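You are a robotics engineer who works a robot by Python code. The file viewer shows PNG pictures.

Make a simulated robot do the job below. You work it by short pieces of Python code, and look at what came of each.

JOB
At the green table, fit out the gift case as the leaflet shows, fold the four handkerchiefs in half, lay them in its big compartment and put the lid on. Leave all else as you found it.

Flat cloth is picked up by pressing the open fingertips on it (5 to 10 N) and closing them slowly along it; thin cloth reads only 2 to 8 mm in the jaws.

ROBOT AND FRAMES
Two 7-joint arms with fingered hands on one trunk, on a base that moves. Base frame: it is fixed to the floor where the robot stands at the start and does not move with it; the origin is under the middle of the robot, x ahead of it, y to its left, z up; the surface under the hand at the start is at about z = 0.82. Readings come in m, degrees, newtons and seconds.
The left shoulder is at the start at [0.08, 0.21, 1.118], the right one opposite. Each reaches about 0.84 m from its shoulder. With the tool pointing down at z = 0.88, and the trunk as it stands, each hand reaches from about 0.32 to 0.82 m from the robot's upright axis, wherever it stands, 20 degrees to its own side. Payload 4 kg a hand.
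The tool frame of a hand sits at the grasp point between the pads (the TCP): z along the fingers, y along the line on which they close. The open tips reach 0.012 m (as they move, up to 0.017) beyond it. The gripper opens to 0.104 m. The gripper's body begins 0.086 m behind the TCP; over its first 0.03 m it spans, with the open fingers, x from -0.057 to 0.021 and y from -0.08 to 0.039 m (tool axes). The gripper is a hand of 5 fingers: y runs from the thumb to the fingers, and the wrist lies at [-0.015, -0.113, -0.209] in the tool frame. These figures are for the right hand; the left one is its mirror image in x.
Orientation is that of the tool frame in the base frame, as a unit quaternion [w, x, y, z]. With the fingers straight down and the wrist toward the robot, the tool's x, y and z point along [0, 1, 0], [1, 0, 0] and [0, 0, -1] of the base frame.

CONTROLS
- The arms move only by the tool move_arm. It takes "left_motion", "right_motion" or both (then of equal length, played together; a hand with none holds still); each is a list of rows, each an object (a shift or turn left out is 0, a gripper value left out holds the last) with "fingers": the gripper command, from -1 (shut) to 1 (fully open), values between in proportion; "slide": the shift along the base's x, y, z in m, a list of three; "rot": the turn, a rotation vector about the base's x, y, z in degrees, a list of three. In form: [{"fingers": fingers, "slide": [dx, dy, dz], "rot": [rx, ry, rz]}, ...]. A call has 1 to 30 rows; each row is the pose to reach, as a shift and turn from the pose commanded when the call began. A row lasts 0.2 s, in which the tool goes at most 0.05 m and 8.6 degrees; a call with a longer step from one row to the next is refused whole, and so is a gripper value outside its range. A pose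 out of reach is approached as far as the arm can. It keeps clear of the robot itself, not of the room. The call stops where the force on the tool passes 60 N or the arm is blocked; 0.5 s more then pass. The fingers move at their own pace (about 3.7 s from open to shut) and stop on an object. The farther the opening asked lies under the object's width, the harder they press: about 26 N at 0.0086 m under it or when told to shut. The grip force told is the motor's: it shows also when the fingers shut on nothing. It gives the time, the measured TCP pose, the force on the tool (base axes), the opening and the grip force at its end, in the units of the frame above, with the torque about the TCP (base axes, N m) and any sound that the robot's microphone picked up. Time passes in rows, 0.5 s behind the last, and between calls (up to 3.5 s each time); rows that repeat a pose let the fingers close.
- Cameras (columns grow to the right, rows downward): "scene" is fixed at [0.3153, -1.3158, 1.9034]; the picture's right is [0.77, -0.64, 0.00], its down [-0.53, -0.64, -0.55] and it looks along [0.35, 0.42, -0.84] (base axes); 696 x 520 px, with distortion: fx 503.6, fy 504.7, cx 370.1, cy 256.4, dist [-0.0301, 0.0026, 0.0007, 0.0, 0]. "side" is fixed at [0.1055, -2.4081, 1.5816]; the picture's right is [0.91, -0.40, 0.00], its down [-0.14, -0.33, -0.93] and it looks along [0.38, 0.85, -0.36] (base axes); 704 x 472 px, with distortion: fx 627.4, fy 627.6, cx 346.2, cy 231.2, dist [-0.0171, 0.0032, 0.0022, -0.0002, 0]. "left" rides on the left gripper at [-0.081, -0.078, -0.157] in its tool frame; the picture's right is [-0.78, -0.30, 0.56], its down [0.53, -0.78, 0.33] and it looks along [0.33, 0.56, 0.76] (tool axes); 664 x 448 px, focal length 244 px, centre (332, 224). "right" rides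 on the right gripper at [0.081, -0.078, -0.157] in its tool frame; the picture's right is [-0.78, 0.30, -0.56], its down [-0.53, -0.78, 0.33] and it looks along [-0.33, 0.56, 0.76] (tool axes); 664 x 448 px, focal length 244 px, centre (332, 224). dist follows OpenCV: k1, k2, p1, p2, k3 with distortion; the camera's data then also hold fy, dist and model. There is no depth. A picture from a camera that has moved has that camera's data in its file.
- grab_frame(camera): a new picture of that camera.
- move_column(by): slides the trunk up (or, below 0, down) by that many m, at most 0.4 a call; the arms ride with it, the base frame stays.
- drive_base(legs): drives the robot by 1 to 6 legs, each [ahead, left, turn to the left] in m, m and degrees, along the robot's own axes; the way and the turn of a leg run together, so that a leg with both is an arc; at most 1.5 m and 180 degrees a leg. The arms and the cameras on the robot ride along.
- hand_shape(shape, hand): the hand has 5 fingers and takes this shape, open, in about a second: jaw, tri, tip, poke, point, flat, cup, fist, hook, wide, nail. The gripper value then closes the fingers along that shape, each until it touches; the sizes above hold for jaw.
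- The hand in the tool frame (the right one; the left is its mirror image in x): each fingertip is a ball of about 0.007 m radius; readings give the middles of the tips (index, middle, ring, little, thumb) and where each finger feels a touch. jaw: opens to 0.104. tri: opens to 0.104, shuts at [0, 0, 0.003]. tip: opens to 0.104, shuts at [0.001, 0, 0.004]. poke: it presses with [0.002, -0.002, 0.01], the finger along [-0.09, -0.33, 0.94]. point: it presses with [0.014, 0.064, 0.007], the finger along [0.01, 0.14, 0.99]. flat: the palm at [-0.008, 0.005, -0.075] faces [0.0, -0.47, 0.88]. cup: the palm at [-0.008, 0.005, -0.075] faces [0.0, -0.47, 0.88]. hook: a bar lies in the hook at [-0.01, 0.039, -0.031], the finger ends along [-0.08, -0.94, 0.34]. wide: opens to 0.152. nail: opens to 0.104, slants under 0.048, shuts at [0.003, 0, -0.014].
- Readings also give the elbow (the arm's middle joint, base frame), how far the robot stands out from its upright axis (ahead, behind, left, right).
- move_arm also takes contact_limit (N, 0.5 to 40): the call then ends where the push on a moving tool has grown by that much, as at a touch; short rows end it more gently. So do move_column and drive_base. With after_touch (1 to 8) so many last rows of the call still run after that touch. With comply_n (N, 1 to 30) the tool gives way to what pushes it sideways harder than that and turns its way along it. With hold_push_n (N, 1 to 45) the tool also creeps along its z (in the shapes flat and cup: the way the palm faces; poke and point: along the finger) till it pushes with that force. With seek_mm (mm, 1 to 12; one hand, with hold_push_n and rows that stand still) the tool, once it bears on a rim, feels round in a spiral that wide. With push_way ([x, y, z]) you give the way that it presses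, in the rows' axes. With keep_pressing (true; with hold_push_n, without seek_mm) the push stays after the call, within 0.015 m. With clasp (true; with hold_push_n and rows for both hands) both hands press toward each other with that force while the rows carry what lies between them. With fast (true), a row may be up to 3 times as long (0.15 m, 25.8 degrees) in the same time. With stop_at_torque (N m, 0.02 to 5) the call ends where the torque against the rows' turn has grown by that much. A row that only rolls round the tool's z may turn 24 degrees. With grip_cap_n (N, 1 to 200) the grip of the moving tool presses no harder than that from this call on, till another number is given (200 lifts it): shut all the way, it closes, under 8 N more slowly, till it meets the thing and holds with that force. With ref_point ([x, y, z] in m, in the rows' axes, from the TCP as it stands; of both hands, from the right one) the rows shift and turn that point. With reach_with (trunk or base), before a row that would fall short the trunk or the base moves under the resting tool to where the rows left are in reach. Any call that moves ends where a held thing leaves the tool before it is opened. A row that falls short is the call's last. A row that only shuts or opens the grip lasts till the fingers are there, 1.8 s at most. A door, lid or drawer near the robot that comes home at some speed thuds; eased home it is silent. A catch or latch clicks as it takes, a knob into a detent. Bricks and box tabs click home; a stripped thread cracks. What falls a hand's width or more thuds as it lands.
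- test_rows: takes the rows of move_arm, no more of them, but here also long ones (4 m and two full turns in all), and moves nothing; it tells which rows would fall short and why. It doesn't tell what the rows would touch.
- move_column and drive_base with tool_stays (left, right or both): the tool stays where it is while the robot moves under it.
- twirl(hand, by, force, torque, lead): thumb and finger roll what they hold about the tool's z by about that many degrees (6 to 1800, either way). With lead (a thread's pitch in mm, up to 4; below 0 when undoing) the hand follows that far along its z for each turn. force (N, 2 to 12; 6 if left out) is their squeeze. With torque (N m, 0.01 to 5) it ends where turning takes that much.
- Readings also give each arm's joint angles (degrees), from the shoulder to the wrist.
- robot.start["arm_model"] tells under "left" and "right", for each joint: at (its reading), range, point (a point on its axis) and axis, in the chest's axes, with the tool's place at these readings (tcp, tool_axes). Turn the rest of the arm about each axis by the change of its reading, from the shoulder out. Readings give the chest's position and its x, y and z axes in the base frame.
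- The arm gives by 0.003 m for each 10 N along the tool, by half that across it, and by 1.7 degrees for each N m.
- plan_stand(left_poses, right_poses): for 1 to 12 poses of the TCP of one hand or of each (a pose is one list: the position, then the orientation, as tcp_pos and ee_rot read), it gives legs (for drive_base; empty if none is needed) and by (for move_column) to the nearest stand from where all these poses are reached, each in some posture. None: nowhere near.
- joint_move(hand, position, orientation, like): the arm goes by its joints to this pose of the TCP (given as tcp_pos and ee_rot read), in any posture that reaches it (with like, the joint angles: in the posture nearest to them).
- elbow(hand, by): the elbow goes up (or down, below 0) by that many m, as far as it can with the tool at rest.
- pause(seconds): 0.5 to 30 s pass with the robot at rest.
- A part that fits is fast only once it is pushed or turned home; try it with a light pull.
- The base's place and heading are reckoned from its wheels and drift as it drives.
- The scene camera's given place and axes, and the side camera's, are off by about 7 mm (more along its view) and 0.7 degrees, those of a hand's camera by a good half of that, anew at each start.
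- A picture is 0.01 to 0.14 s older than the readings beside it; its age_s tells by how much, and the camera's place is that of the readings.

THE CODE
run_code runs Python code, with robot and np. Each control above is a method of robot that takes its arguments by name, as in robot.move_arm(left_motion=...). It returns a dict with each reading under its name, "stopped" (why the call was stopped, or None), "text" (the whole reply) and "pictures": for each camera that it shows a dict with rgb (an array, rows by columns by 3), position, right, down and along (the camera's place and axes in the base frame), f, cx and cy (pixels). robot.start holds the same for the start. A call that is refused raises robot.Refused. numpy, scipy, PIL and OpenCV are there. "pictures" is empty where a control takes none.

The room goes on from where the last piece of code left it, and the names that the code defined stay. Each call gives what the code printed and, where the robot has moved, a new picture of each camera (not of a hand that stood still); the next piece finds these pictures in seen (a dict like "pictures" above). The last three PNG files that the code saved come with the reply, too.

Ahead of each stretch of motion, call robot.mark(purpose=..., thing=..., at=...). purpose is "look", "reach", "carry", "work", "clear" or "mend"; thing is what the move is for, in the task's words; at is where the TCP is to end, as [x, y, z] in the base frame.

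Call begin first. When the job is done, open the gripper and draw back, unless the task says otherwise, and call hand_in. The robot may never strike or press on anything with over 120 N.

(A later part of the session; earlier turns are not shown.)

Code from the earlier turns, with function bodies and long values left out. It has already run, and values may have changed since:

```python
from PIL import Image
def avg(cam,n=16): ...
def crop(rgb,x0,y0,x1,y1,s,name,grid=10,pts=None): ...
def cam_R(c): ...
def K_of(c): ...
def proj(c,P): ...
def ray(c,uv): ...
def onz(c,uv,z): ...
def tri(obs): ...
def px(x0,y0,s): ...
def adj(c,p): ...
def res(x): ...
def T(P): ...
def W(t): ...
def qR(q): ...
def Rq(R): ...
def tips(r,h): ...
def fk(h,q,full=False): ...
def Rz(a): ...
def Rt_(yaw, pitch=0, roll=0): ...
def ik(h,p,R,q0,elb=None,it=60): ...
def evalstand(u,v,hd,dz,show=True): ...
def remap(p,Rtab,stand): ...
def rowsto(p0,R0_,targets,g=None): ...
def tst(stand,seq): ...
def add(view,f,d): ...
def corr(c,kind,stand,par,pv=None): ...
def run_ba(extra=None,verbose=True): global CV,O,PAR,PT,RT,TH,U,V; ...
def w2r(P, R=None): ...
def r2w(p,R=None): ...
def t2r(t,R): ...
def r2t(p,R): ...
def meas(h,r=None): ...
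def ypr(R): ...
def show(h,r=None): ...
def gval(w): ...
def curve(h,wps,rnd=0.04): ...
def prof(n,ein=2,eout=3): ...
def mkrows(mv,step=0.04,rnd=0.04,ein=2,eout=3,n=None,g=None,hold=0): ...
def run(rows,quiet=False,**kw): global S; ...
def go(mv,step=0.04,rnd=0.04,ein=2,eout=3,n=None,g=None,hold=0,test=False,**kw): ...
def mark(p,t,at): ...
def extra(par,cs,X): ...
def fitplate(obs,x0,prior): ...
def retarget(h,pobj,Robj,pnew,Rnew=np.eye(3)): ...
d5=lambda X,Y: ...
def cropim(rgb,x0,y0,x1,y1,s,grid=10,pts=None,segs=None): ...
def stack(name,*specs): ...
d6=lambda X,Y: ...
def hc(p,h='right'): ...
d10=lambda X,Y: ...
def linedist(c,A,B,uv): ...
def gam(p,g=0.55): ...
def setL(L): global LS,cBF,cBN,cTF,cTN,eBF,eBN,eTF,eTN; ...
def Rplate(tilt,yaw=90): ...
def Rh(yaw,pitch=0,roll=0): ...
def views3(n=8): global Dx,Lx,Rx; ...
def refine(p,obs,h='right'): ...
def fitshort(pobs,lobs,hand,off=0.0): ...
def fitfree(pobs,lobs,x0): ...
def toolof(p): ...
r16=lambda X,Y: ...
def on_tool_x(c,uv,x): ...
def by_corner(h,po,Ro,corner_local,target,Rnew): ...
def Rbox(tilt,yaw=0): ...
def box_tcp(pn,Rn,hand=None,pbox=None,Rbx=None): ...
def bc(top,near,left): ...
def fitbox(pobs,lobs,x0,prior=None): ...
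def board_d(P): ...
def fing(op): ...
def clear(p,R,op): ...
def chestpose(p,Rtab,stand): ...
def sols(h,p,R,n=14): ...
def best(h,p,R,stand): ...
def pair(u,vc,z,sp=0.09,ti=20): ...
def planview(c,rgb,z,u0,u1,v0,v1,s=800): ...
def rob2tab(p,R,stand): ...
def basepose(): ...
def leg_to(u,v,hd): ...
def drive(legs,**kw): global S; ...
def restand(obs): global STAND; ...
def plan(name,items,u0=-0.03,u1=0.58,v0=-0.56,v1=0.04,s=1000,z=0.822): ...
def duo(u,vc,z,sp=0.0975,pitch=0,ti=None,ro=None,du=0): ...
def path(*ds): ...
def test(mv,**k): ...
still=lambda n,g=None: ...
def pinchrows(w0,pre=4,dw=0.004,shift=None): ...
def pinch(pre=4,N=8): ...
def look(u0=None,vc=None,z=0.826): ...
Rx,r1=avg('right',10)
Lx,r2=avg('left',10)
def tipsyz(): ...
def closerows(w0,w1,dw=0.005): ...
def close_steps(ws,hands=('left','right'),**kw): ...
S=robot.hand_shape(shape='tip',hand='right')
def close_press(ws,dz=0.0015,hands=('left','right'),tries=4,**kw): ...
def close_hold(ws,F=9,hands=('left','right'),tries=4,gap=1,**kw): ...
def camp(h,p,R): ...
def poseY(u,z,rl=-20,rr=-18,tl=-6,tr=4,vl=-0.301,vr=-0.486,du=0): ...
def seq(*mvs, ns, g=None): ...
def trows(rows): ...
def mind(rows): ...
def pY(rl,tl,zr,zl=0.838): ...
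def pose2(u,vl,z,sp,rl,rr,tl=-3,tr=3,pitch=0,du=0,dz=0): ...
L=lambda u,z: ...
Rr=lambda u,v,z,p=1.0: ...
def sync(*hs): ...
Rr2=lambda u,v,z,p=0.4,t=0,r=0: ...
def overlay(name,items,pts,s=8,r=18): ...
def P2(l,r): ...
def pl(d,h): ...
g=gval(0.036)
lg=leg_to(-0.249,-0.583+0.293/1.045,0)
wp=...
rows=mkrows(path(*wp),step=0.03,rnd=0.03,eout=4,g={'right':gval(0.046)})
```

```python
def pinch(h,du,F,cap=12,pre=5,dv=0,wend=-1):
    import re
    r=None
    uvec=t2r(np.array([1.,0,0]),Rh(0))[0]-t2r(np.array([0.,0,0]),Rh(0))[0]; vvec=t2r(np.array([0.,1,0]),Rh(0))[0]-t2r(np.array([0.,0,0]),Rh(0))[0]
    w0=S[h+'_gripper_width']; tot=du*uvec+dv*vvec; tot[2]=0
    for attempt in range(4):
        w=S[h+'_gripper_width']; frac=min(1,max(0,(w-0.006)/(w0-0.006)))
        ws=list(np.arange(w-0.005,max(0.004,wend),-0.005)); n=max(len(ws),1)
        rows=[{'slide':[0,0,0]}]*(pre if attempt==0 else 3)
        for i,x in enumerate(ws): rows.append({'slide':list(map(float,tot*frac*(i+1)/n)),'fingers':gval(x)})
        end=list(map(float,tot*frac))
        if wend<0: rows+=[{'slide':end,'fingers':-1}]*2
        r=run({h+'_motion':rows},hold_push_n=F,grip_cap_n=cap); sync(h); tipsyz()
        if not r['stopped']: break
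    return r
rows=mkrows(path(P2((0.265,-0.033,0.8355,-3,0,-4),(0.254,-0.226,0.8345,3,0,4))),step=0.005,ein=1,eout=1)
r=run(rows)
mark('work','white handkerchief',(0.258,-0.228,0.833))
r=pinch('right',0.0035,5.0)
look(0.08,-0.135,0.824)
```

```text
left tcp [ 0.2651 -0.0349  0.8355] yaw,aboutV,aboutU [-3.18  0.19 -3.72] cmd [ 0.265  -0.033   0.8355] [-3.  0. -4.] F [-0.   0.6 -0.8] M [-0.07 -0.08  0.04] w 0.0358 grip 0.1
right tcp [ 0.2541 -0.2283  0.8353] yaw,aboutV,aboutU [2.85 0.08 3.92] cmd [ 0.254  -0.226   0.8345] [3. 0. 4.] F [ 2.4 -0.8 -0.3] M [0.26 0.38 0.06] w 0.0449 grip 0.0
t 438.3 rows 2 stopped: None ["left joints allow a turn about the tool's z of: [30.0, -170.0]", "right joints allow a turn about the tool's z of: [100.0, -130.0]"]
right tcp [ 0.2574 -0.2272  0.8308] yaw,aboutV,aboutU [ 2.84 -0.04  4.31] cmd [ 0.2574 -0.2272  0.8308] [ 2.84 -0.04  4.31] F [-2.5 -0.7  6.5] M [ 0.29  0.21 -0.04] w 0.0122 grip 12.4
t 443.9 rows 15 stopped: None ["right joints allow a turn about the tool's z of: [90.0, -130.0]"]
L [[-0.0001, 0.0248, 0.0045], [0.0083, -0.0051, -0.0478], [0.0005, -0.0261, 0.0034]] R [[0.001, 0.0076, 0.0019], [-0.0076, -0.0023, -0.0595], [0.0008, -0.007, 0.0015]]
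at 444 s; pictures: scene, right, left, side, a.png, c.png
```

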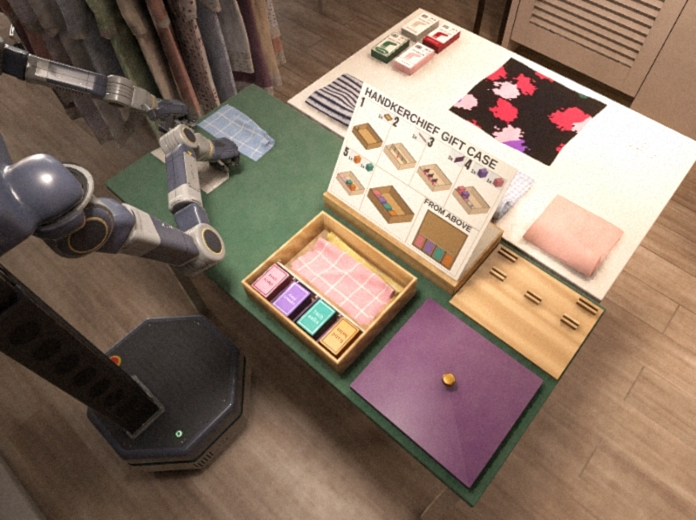

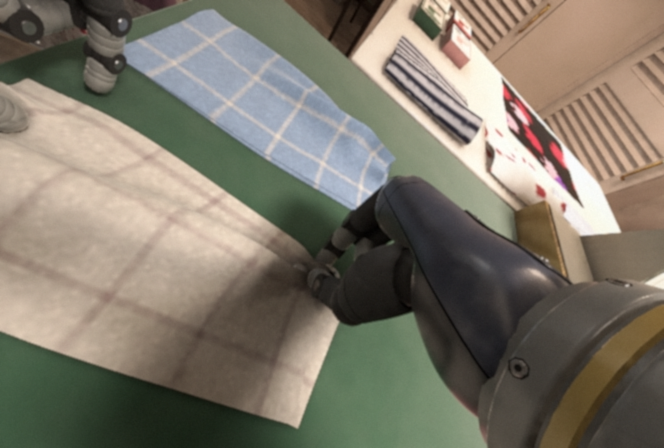

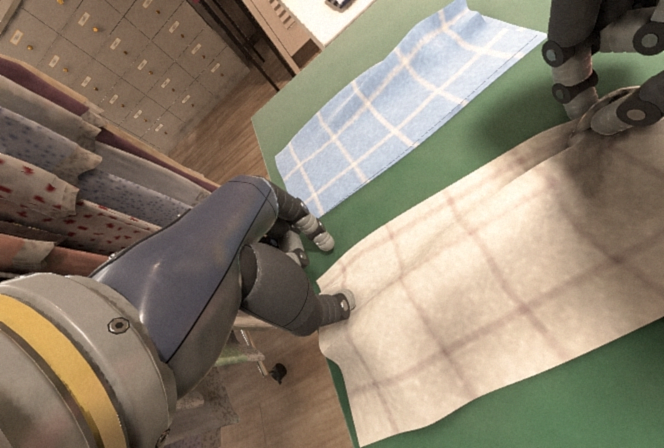

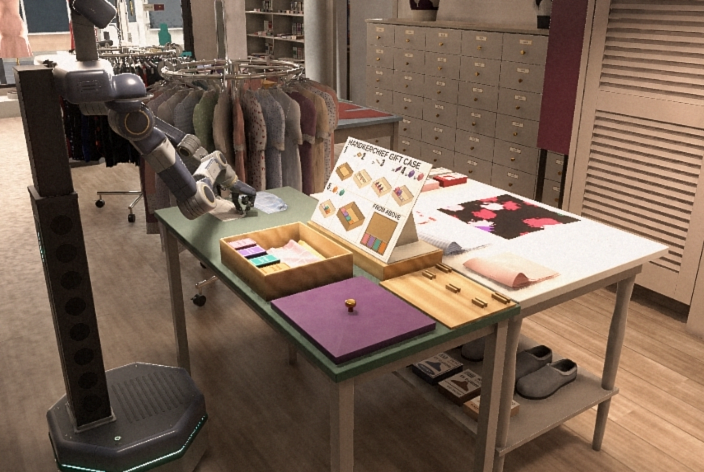

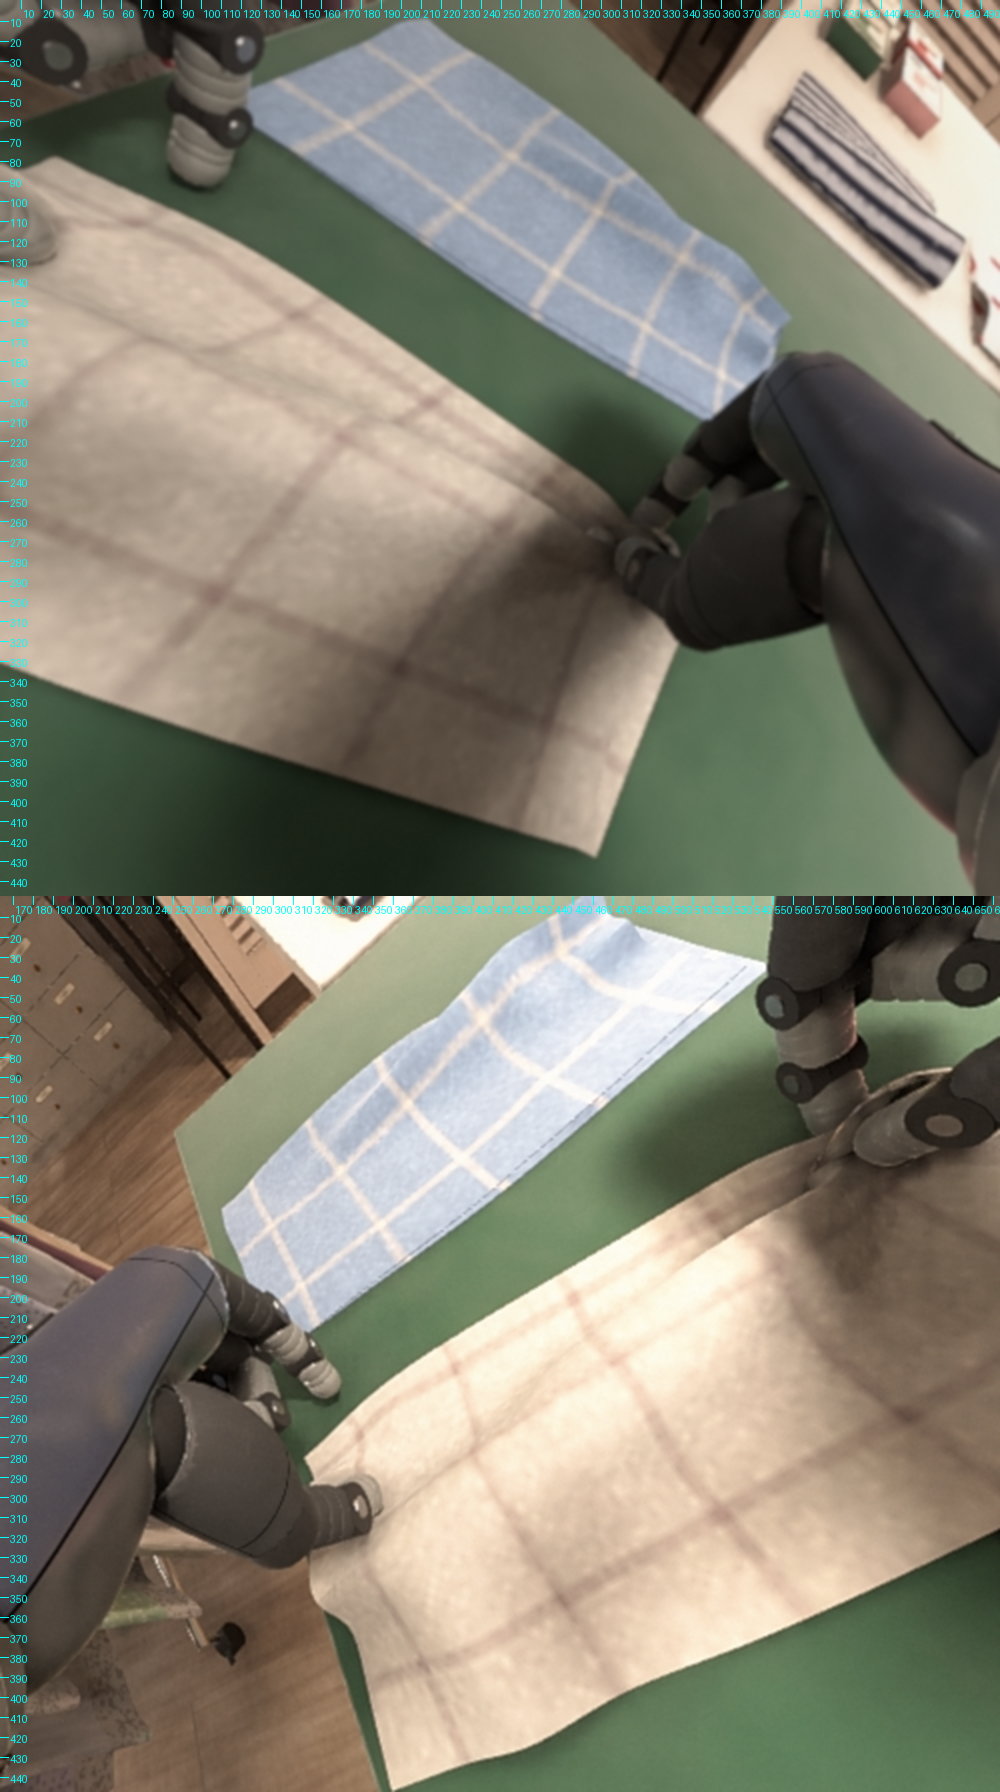

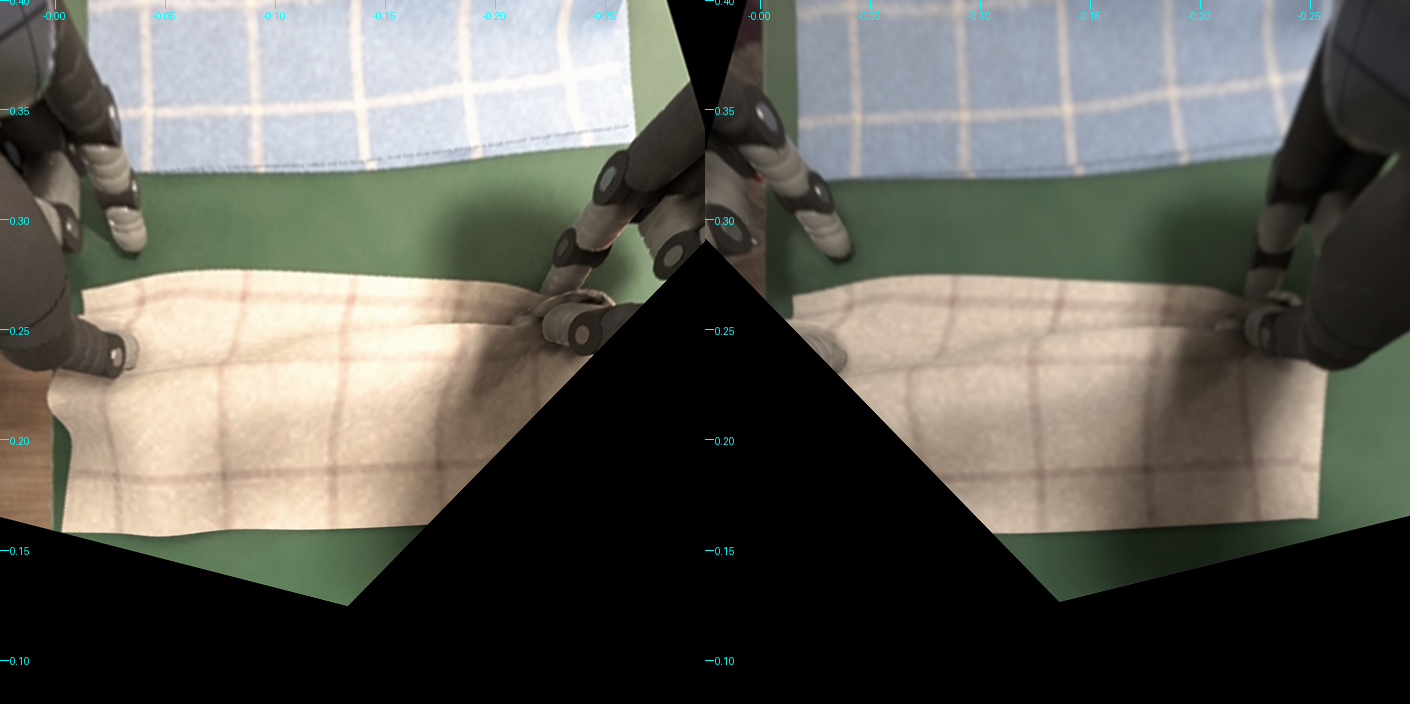

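```python
mark('work','white handkerchief',(0.262,-0.035,0.833))
r=pinch('left',-0.003,6.0)
look(0.08,-0.135,0.824)
```

```text
left tcp [ 0.2656 -0.0369  0.8333] yaw,aboutV,aboutU [-3.34  0.27 -3.8 ] cmd [ 0.2656 -0.0369  0.8333] [-3.34  0.27 -3.8 ] F [3.  1.8 3.2] M [-0.36  0.31 -0.25] w 0.0274 grip 0.0
t 446.4 rows 13 stopped: stopped in row 7 (left hand): the held thing left the tool; the commanded pose is now the measured one ["left joints allow a turn about the tool's z of: [30.0, -170.0]", 'stopped in row 7 (left hand): the held thing left the tool; the commanded pose is now the measured one']
L [[-0.0004, 0.0215, 0.0039], [0.0083, -0.0051, -0.0478], [-0.0006, -0.0226, 0.0036]] R [[0.001, 0.0076, 0.0019], [-0.0076, -0.0023, -0.0595], [0.0008, -0.007, 0.0015]]
left tcp [ 0.2627 -0.0368  0.832 ] yaw,aboutV,aboutU [-3.18  0.12 -3.97] cmd [ 0.2627 -0.0368  0.832 ] [-3.18  0.12 -3.97] F [-0.8  0.9  8. ] M [-0.14  0.09 -0.14] w 0.0089 grip 12.3
t 450.2 rows 9 stopped: None ["left joints allow a turn about the tool's z of: [30.0, -170.0]"]
L [[-0.0023, 0.0057, 0.0018], [0.0087, -0.0031, -0.0583], [0.0003, -0.0088, 0.0012]] R [[0.001, 0.0076, 0.0019], [-0.0076, -0.0023, -0.0595], [0.0008, -0.007, 0.0015]]
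at 450 s; pictures: scene, left, side, a.png, c.png
```

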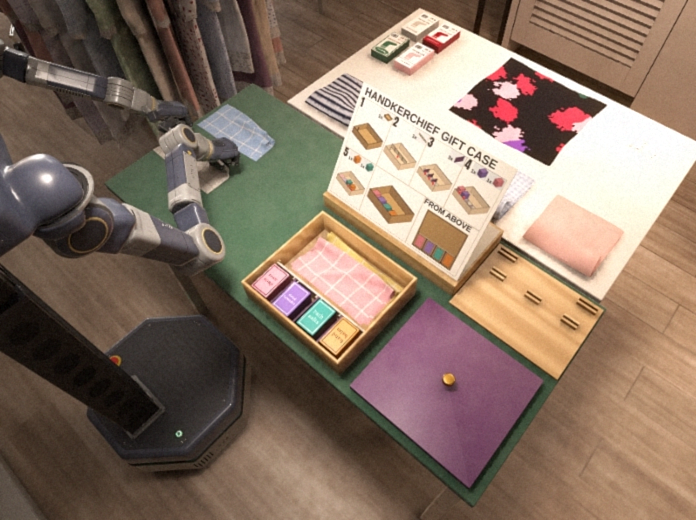

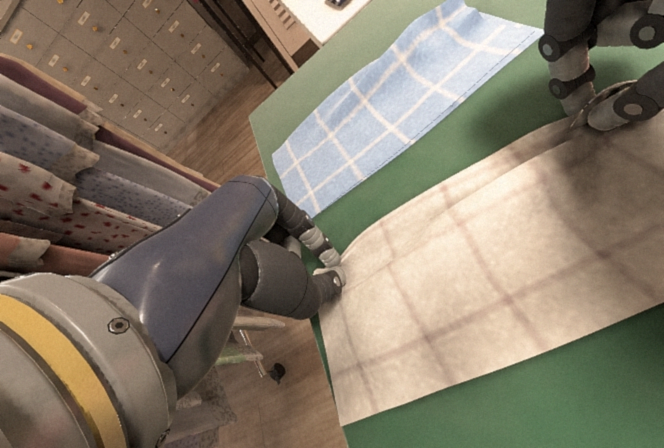

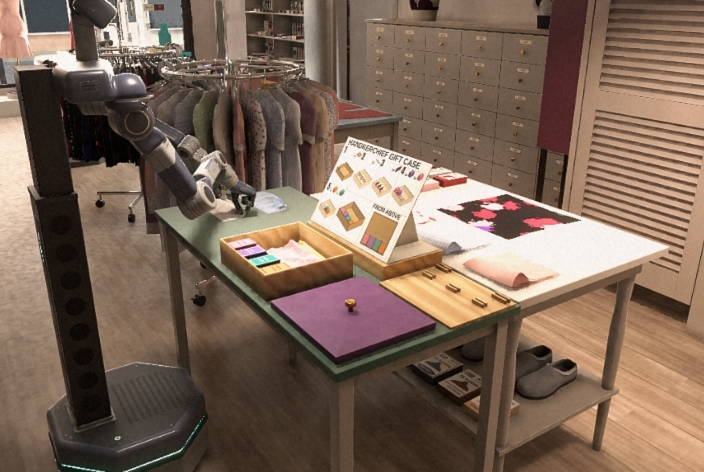

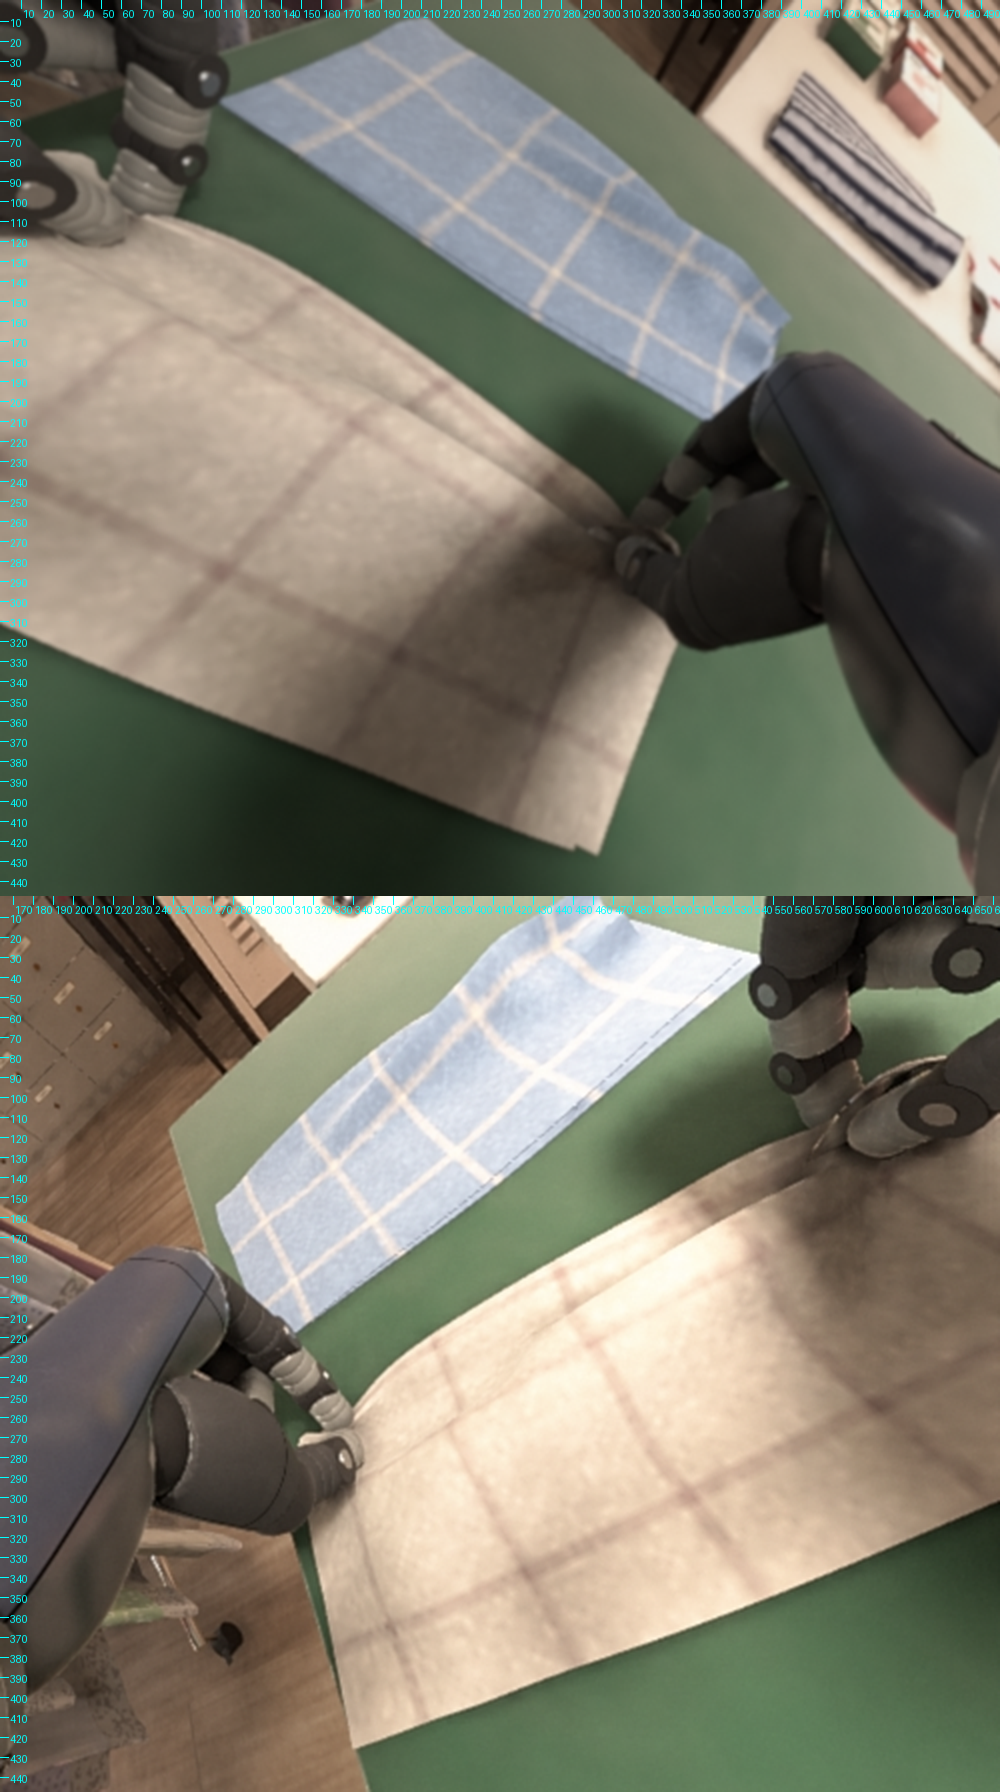

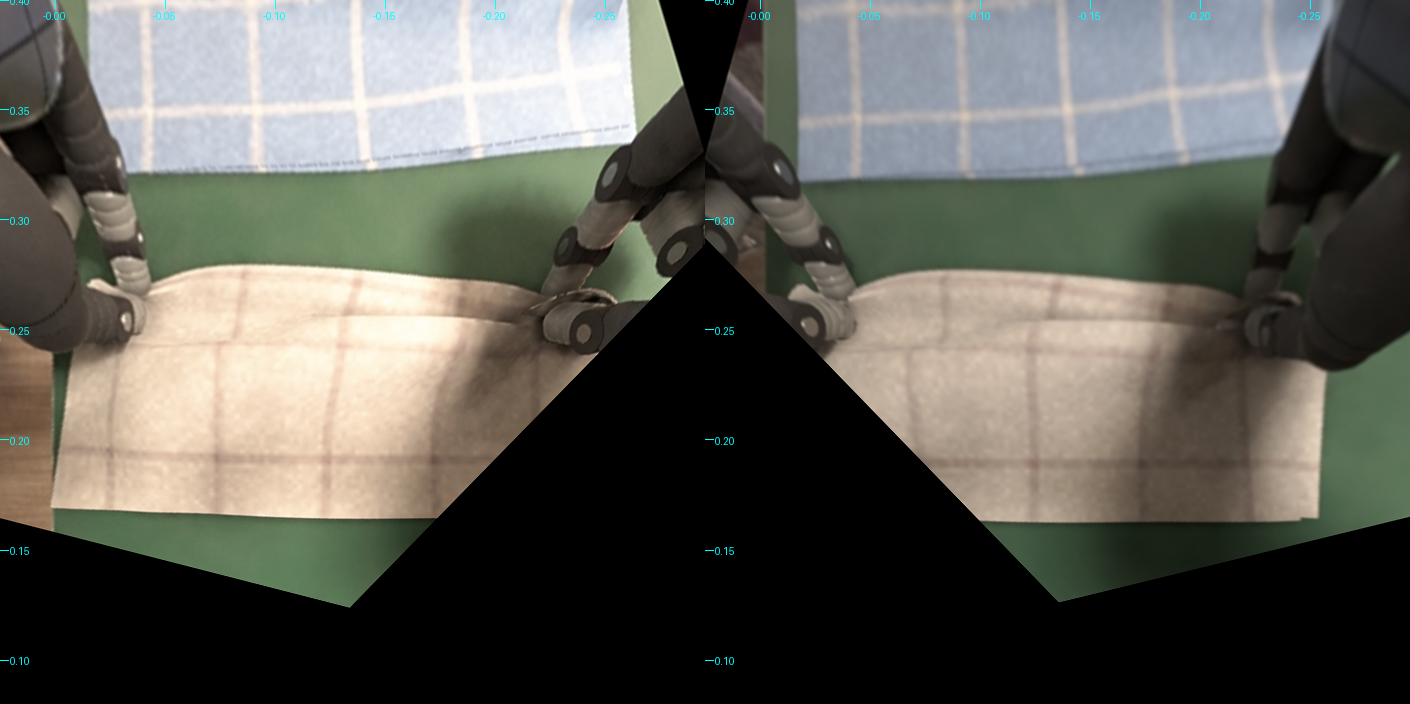

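```python
sync()
sp=0.192
mark('carry','white handkerchief',(0.25,-0.832,0.87))
wp=[pose2(0.256,-0.036,0.865,sp,-4,4,du=0.002),pose2(0.225,-0.036,0.91,sp,-4,4),pose2(0.18,-0.04,0.96,sp,-4,4),pose2(0.165,-0.08,1.02,sp,-4,4)]
rows=mkrows(path(*wp),step=0.025,rnd=0.03,ein=3,eout=3)
print(mind(rows))
if trows(rows):
    r=run(rows)
    print(T(r2w(S['right_elbow'])),T(r2w(S['left_elbow'])))
    views3()
    Image.fromarray(Rx['rgb']).resize((1328,896)).save('a.png')
    Image.fromarray(Lx['rgb']).resize((1328,896)).save('b.png')
    sd,_=avg('side',6); stack('c.png',(sd,150,120,300,240,8))
```

```text
[0.06  0.06  0.061 0.061 0.061 0.061 0.061 0.061 0.061 0.061 0.061 0.061 0.061]
['every row is in reach']
left tcp [ 0.1646 -0.0795  1.0166] yaw,aboutV,aboutU [-3.34  0.18 -3.72] cmd [ 0.165 -0.08   1.02 ] [-3.  0. -4.] F [ 0.5  2.3 -0.7] M [-0.38  0.06 -0.35] w 0.0067 grip 11.6
right tcp [ 0.1655 -0.2713  1.0195] yaw,aboutV,aboutU [ 2.85 -0.02  4.15] cmd [ 0.165 -0.272  1.02 ] [3. 0. 4.] F [ 1.3 -1.1 -3.7] M [ 0.61 -0.03  0.13] w 0.0122 grip 11.4
t 453.3 rows 13 stopped: None ["left joints allow a turn about the tool's z of: [10.0, -110.0]", "right joints allow a turn about the tool's z of: [10.0, -240.0]"]
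[ 0.0072 -0.5209  1.02  ] [-0.0922  0.2056  1.305 ]
at 459 s; pictures: scene, right, left, side, a.png, b.png, c.png
```

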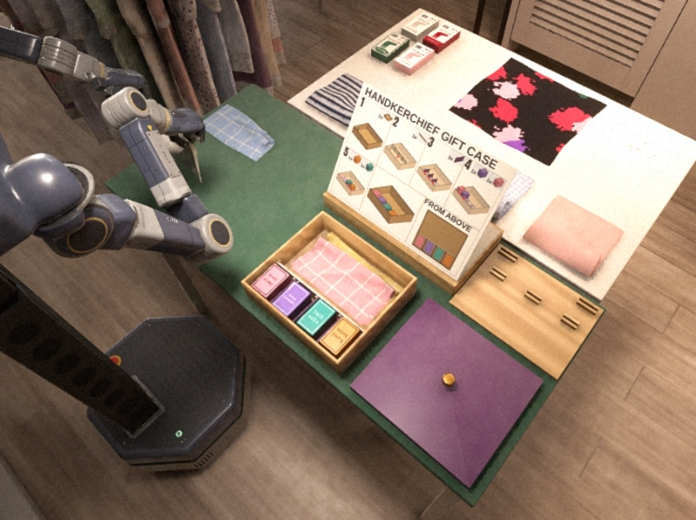

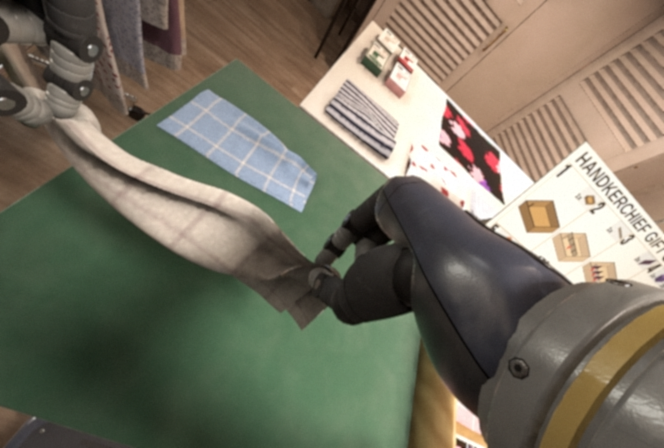

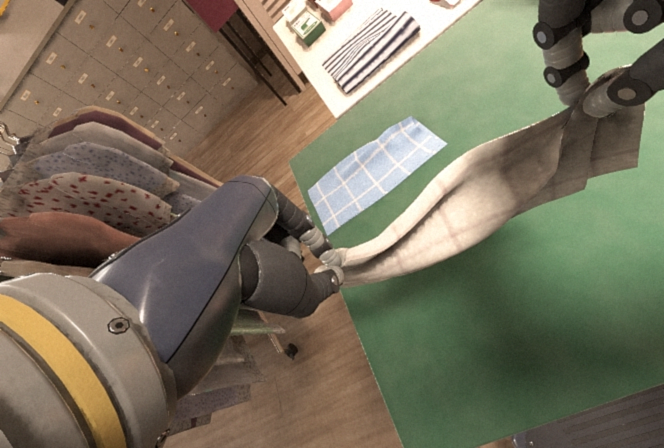

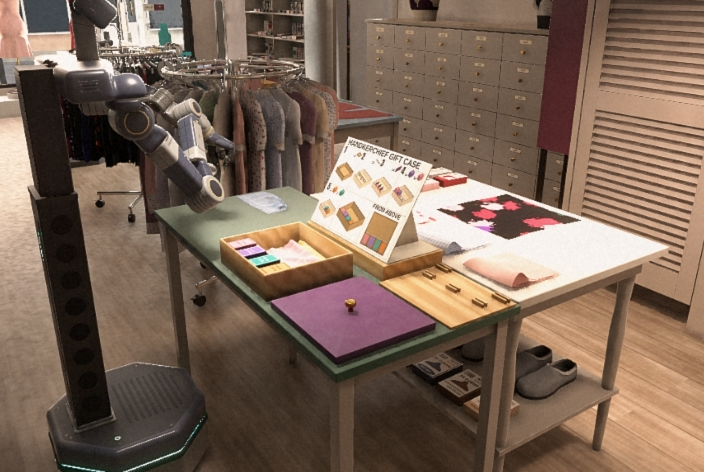

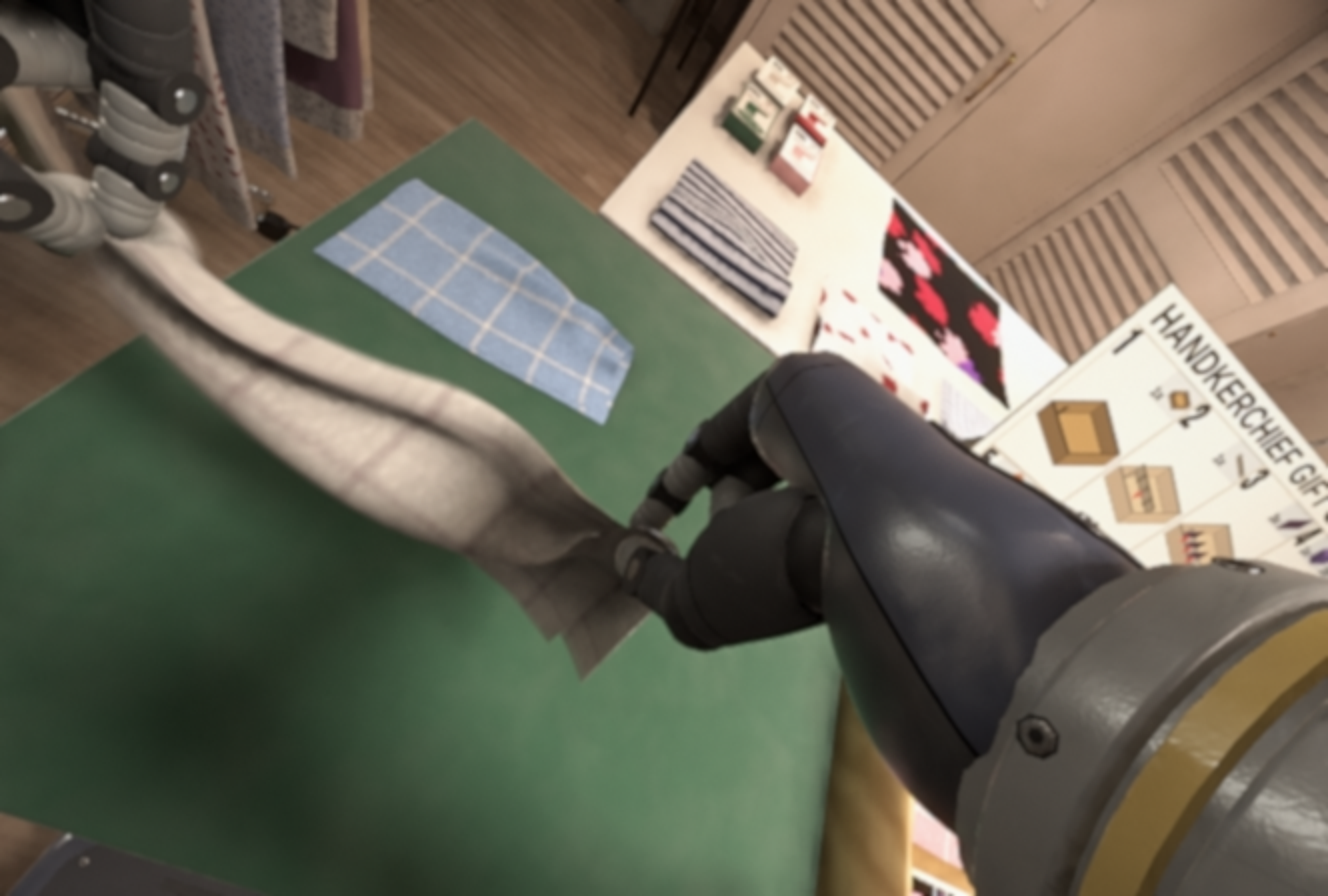

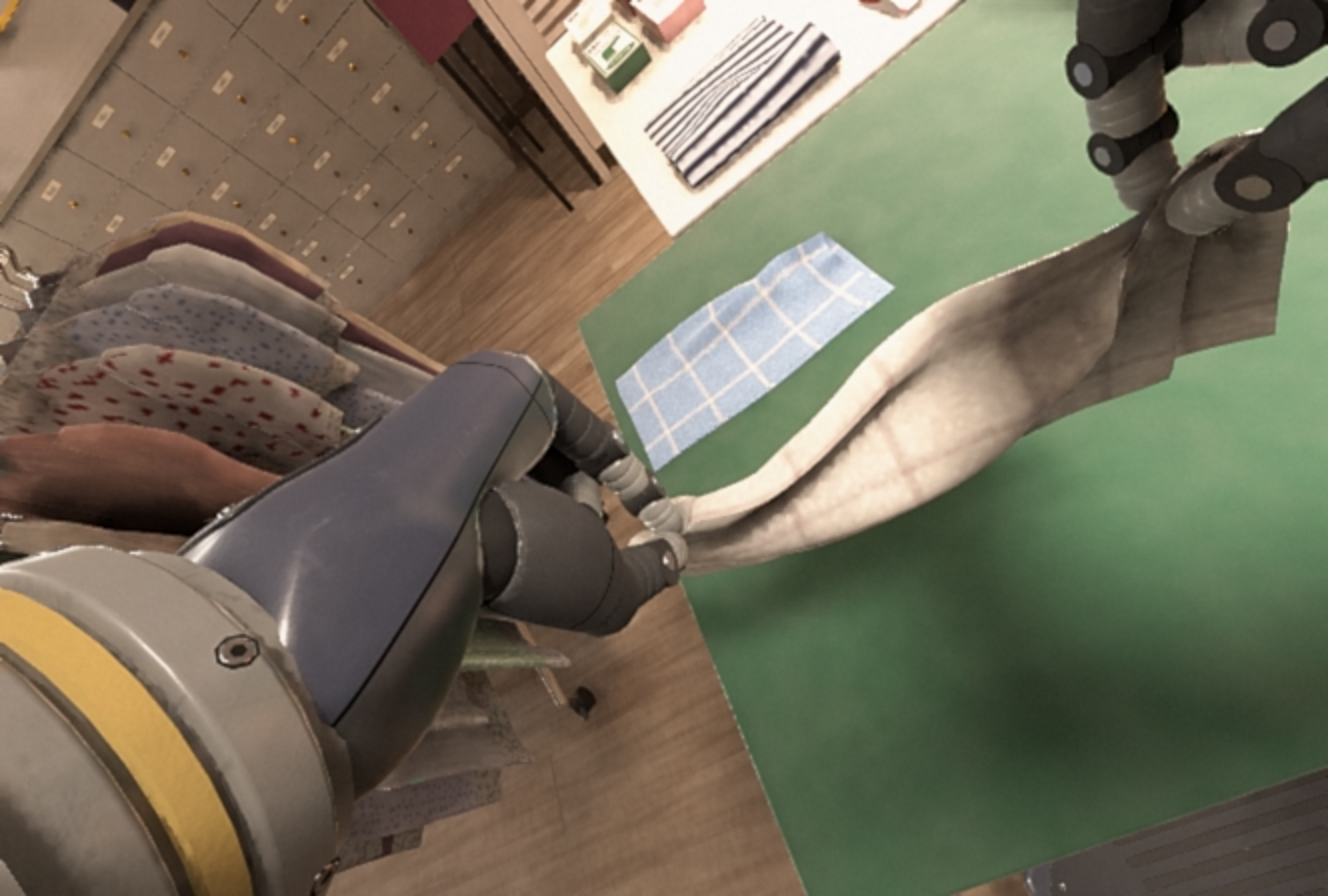

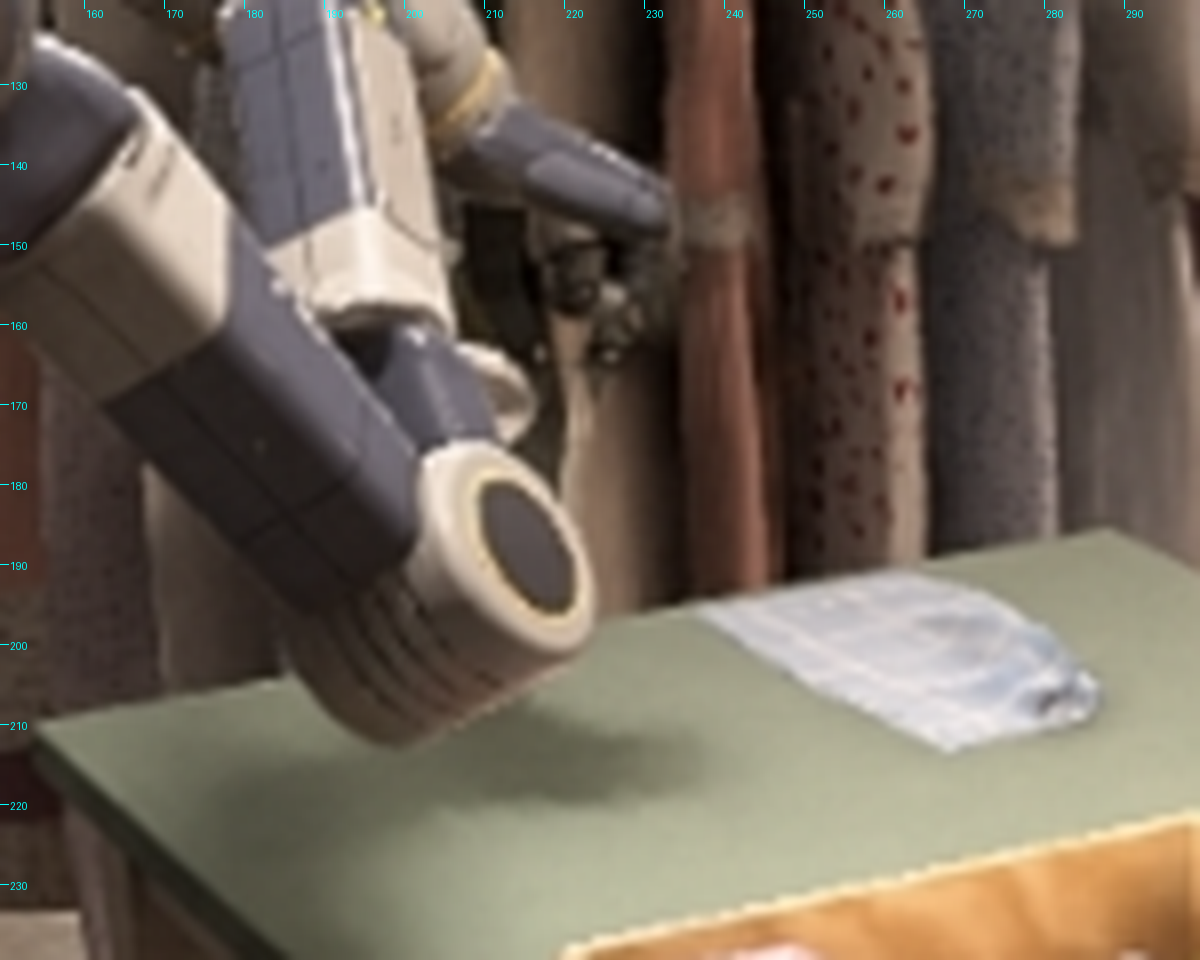

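```python
wp=[pose2(0.158,-0.13,1.042,sp,-4,4),pose2(0.146,-0.345,1.045,sp,-4,4,pitch=-2)]
rows=mkrows(path(*wp),step=0.03,rnd=0.03,ein=3,eout=4)
print(mind(rows))
if trows(rows):
    r=run(rows)
    print(T(r2w(S['right_elbow'])),T(r2w(S['left_elbow'])))
    if not r['stopped']:
        u0,v0,h0=basepose()
        lg=leg_to(-0.249,v0+(-0.583-v0)/1.04,0); print(lg)
        drive([lg])
    views3()
    Image.fromarray(Rx['rgb']).resize((1328,896)).save('a.png')
    Image.fromarray(Lx['rgb']).resize((1328,896)).save('b.png')
    sd,_=avg('side',6); stack('c.png',(sd,210,150,370,300,7))
```

```text
[0.061 0.061 0.061 0.061 0.061 0.061 0.061 0.061 0.061 0.061 0.061 0.061 0.061]
['every row is in reach']
left tcp [ 0.1457 -0.3441  1.0414] yaw,aboutV,aboutU [-3.19 -1.75 -3.99] cmd [ 0.146 -0.345  1.045] [-3. -2. -4.] F [1.7 0.8 0.9] M [-0.14  0.13 -0.16] w 0.0045 grip 11.9
right tcp [ 0.1464 -0.5371  1.0442] yaw,aboutV,aboutU [ 2.87 -1.73  4.06] cmd [ 0.146 -0.537  1.045] [ 3. -2.  4.] F [ 1.9 -1.2 -3.3] M [0.56 0.12 0.12] w 0.0118 grip 12.9
t 463.2 rows 13 stopped: None ["left joints allow a turn about the tool's z of: [250.0, -90.0]", "right joints allow a turn about the tool's z of: [20.0, -220.0]"]
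[-0.1094 -0.5986  0.982 ] [ 0.124  -0.0271  1.292 ]
[0.002898971973148514, -0.279928850740968, 0.4106946944140617]
left tcp [ 0.1496 -0.6142  1.0414] yaw,aboutV,aboutU [-2.71 -1.83 -3.59] cmd [ 0.1496 -0.6142  1.0414] [-2.71 -1.83 -3.59] F [1.8 2.2 0.6] M [-0.28  0.39 -0.2 ] w 0.0045 grip 12.2
right tcp [ 0.1515 -0.8068  1.0434] yaw,aboutV,aboutU [ 3.51 -1.87  4.44] cmd [ 0.1515 -0.8068  1.0434] [ 3.51 -1.87  4.44] F [ 2.  -0.1 -3.1] M [ 0.33  0.1  -0.11] w 0.0118 grip 12.0
t 465.9 None [-0.2449 -0.5615 -0.0107]
at 479 s; pictures: scene, right, left, side, a.png, b.png, c.png
```

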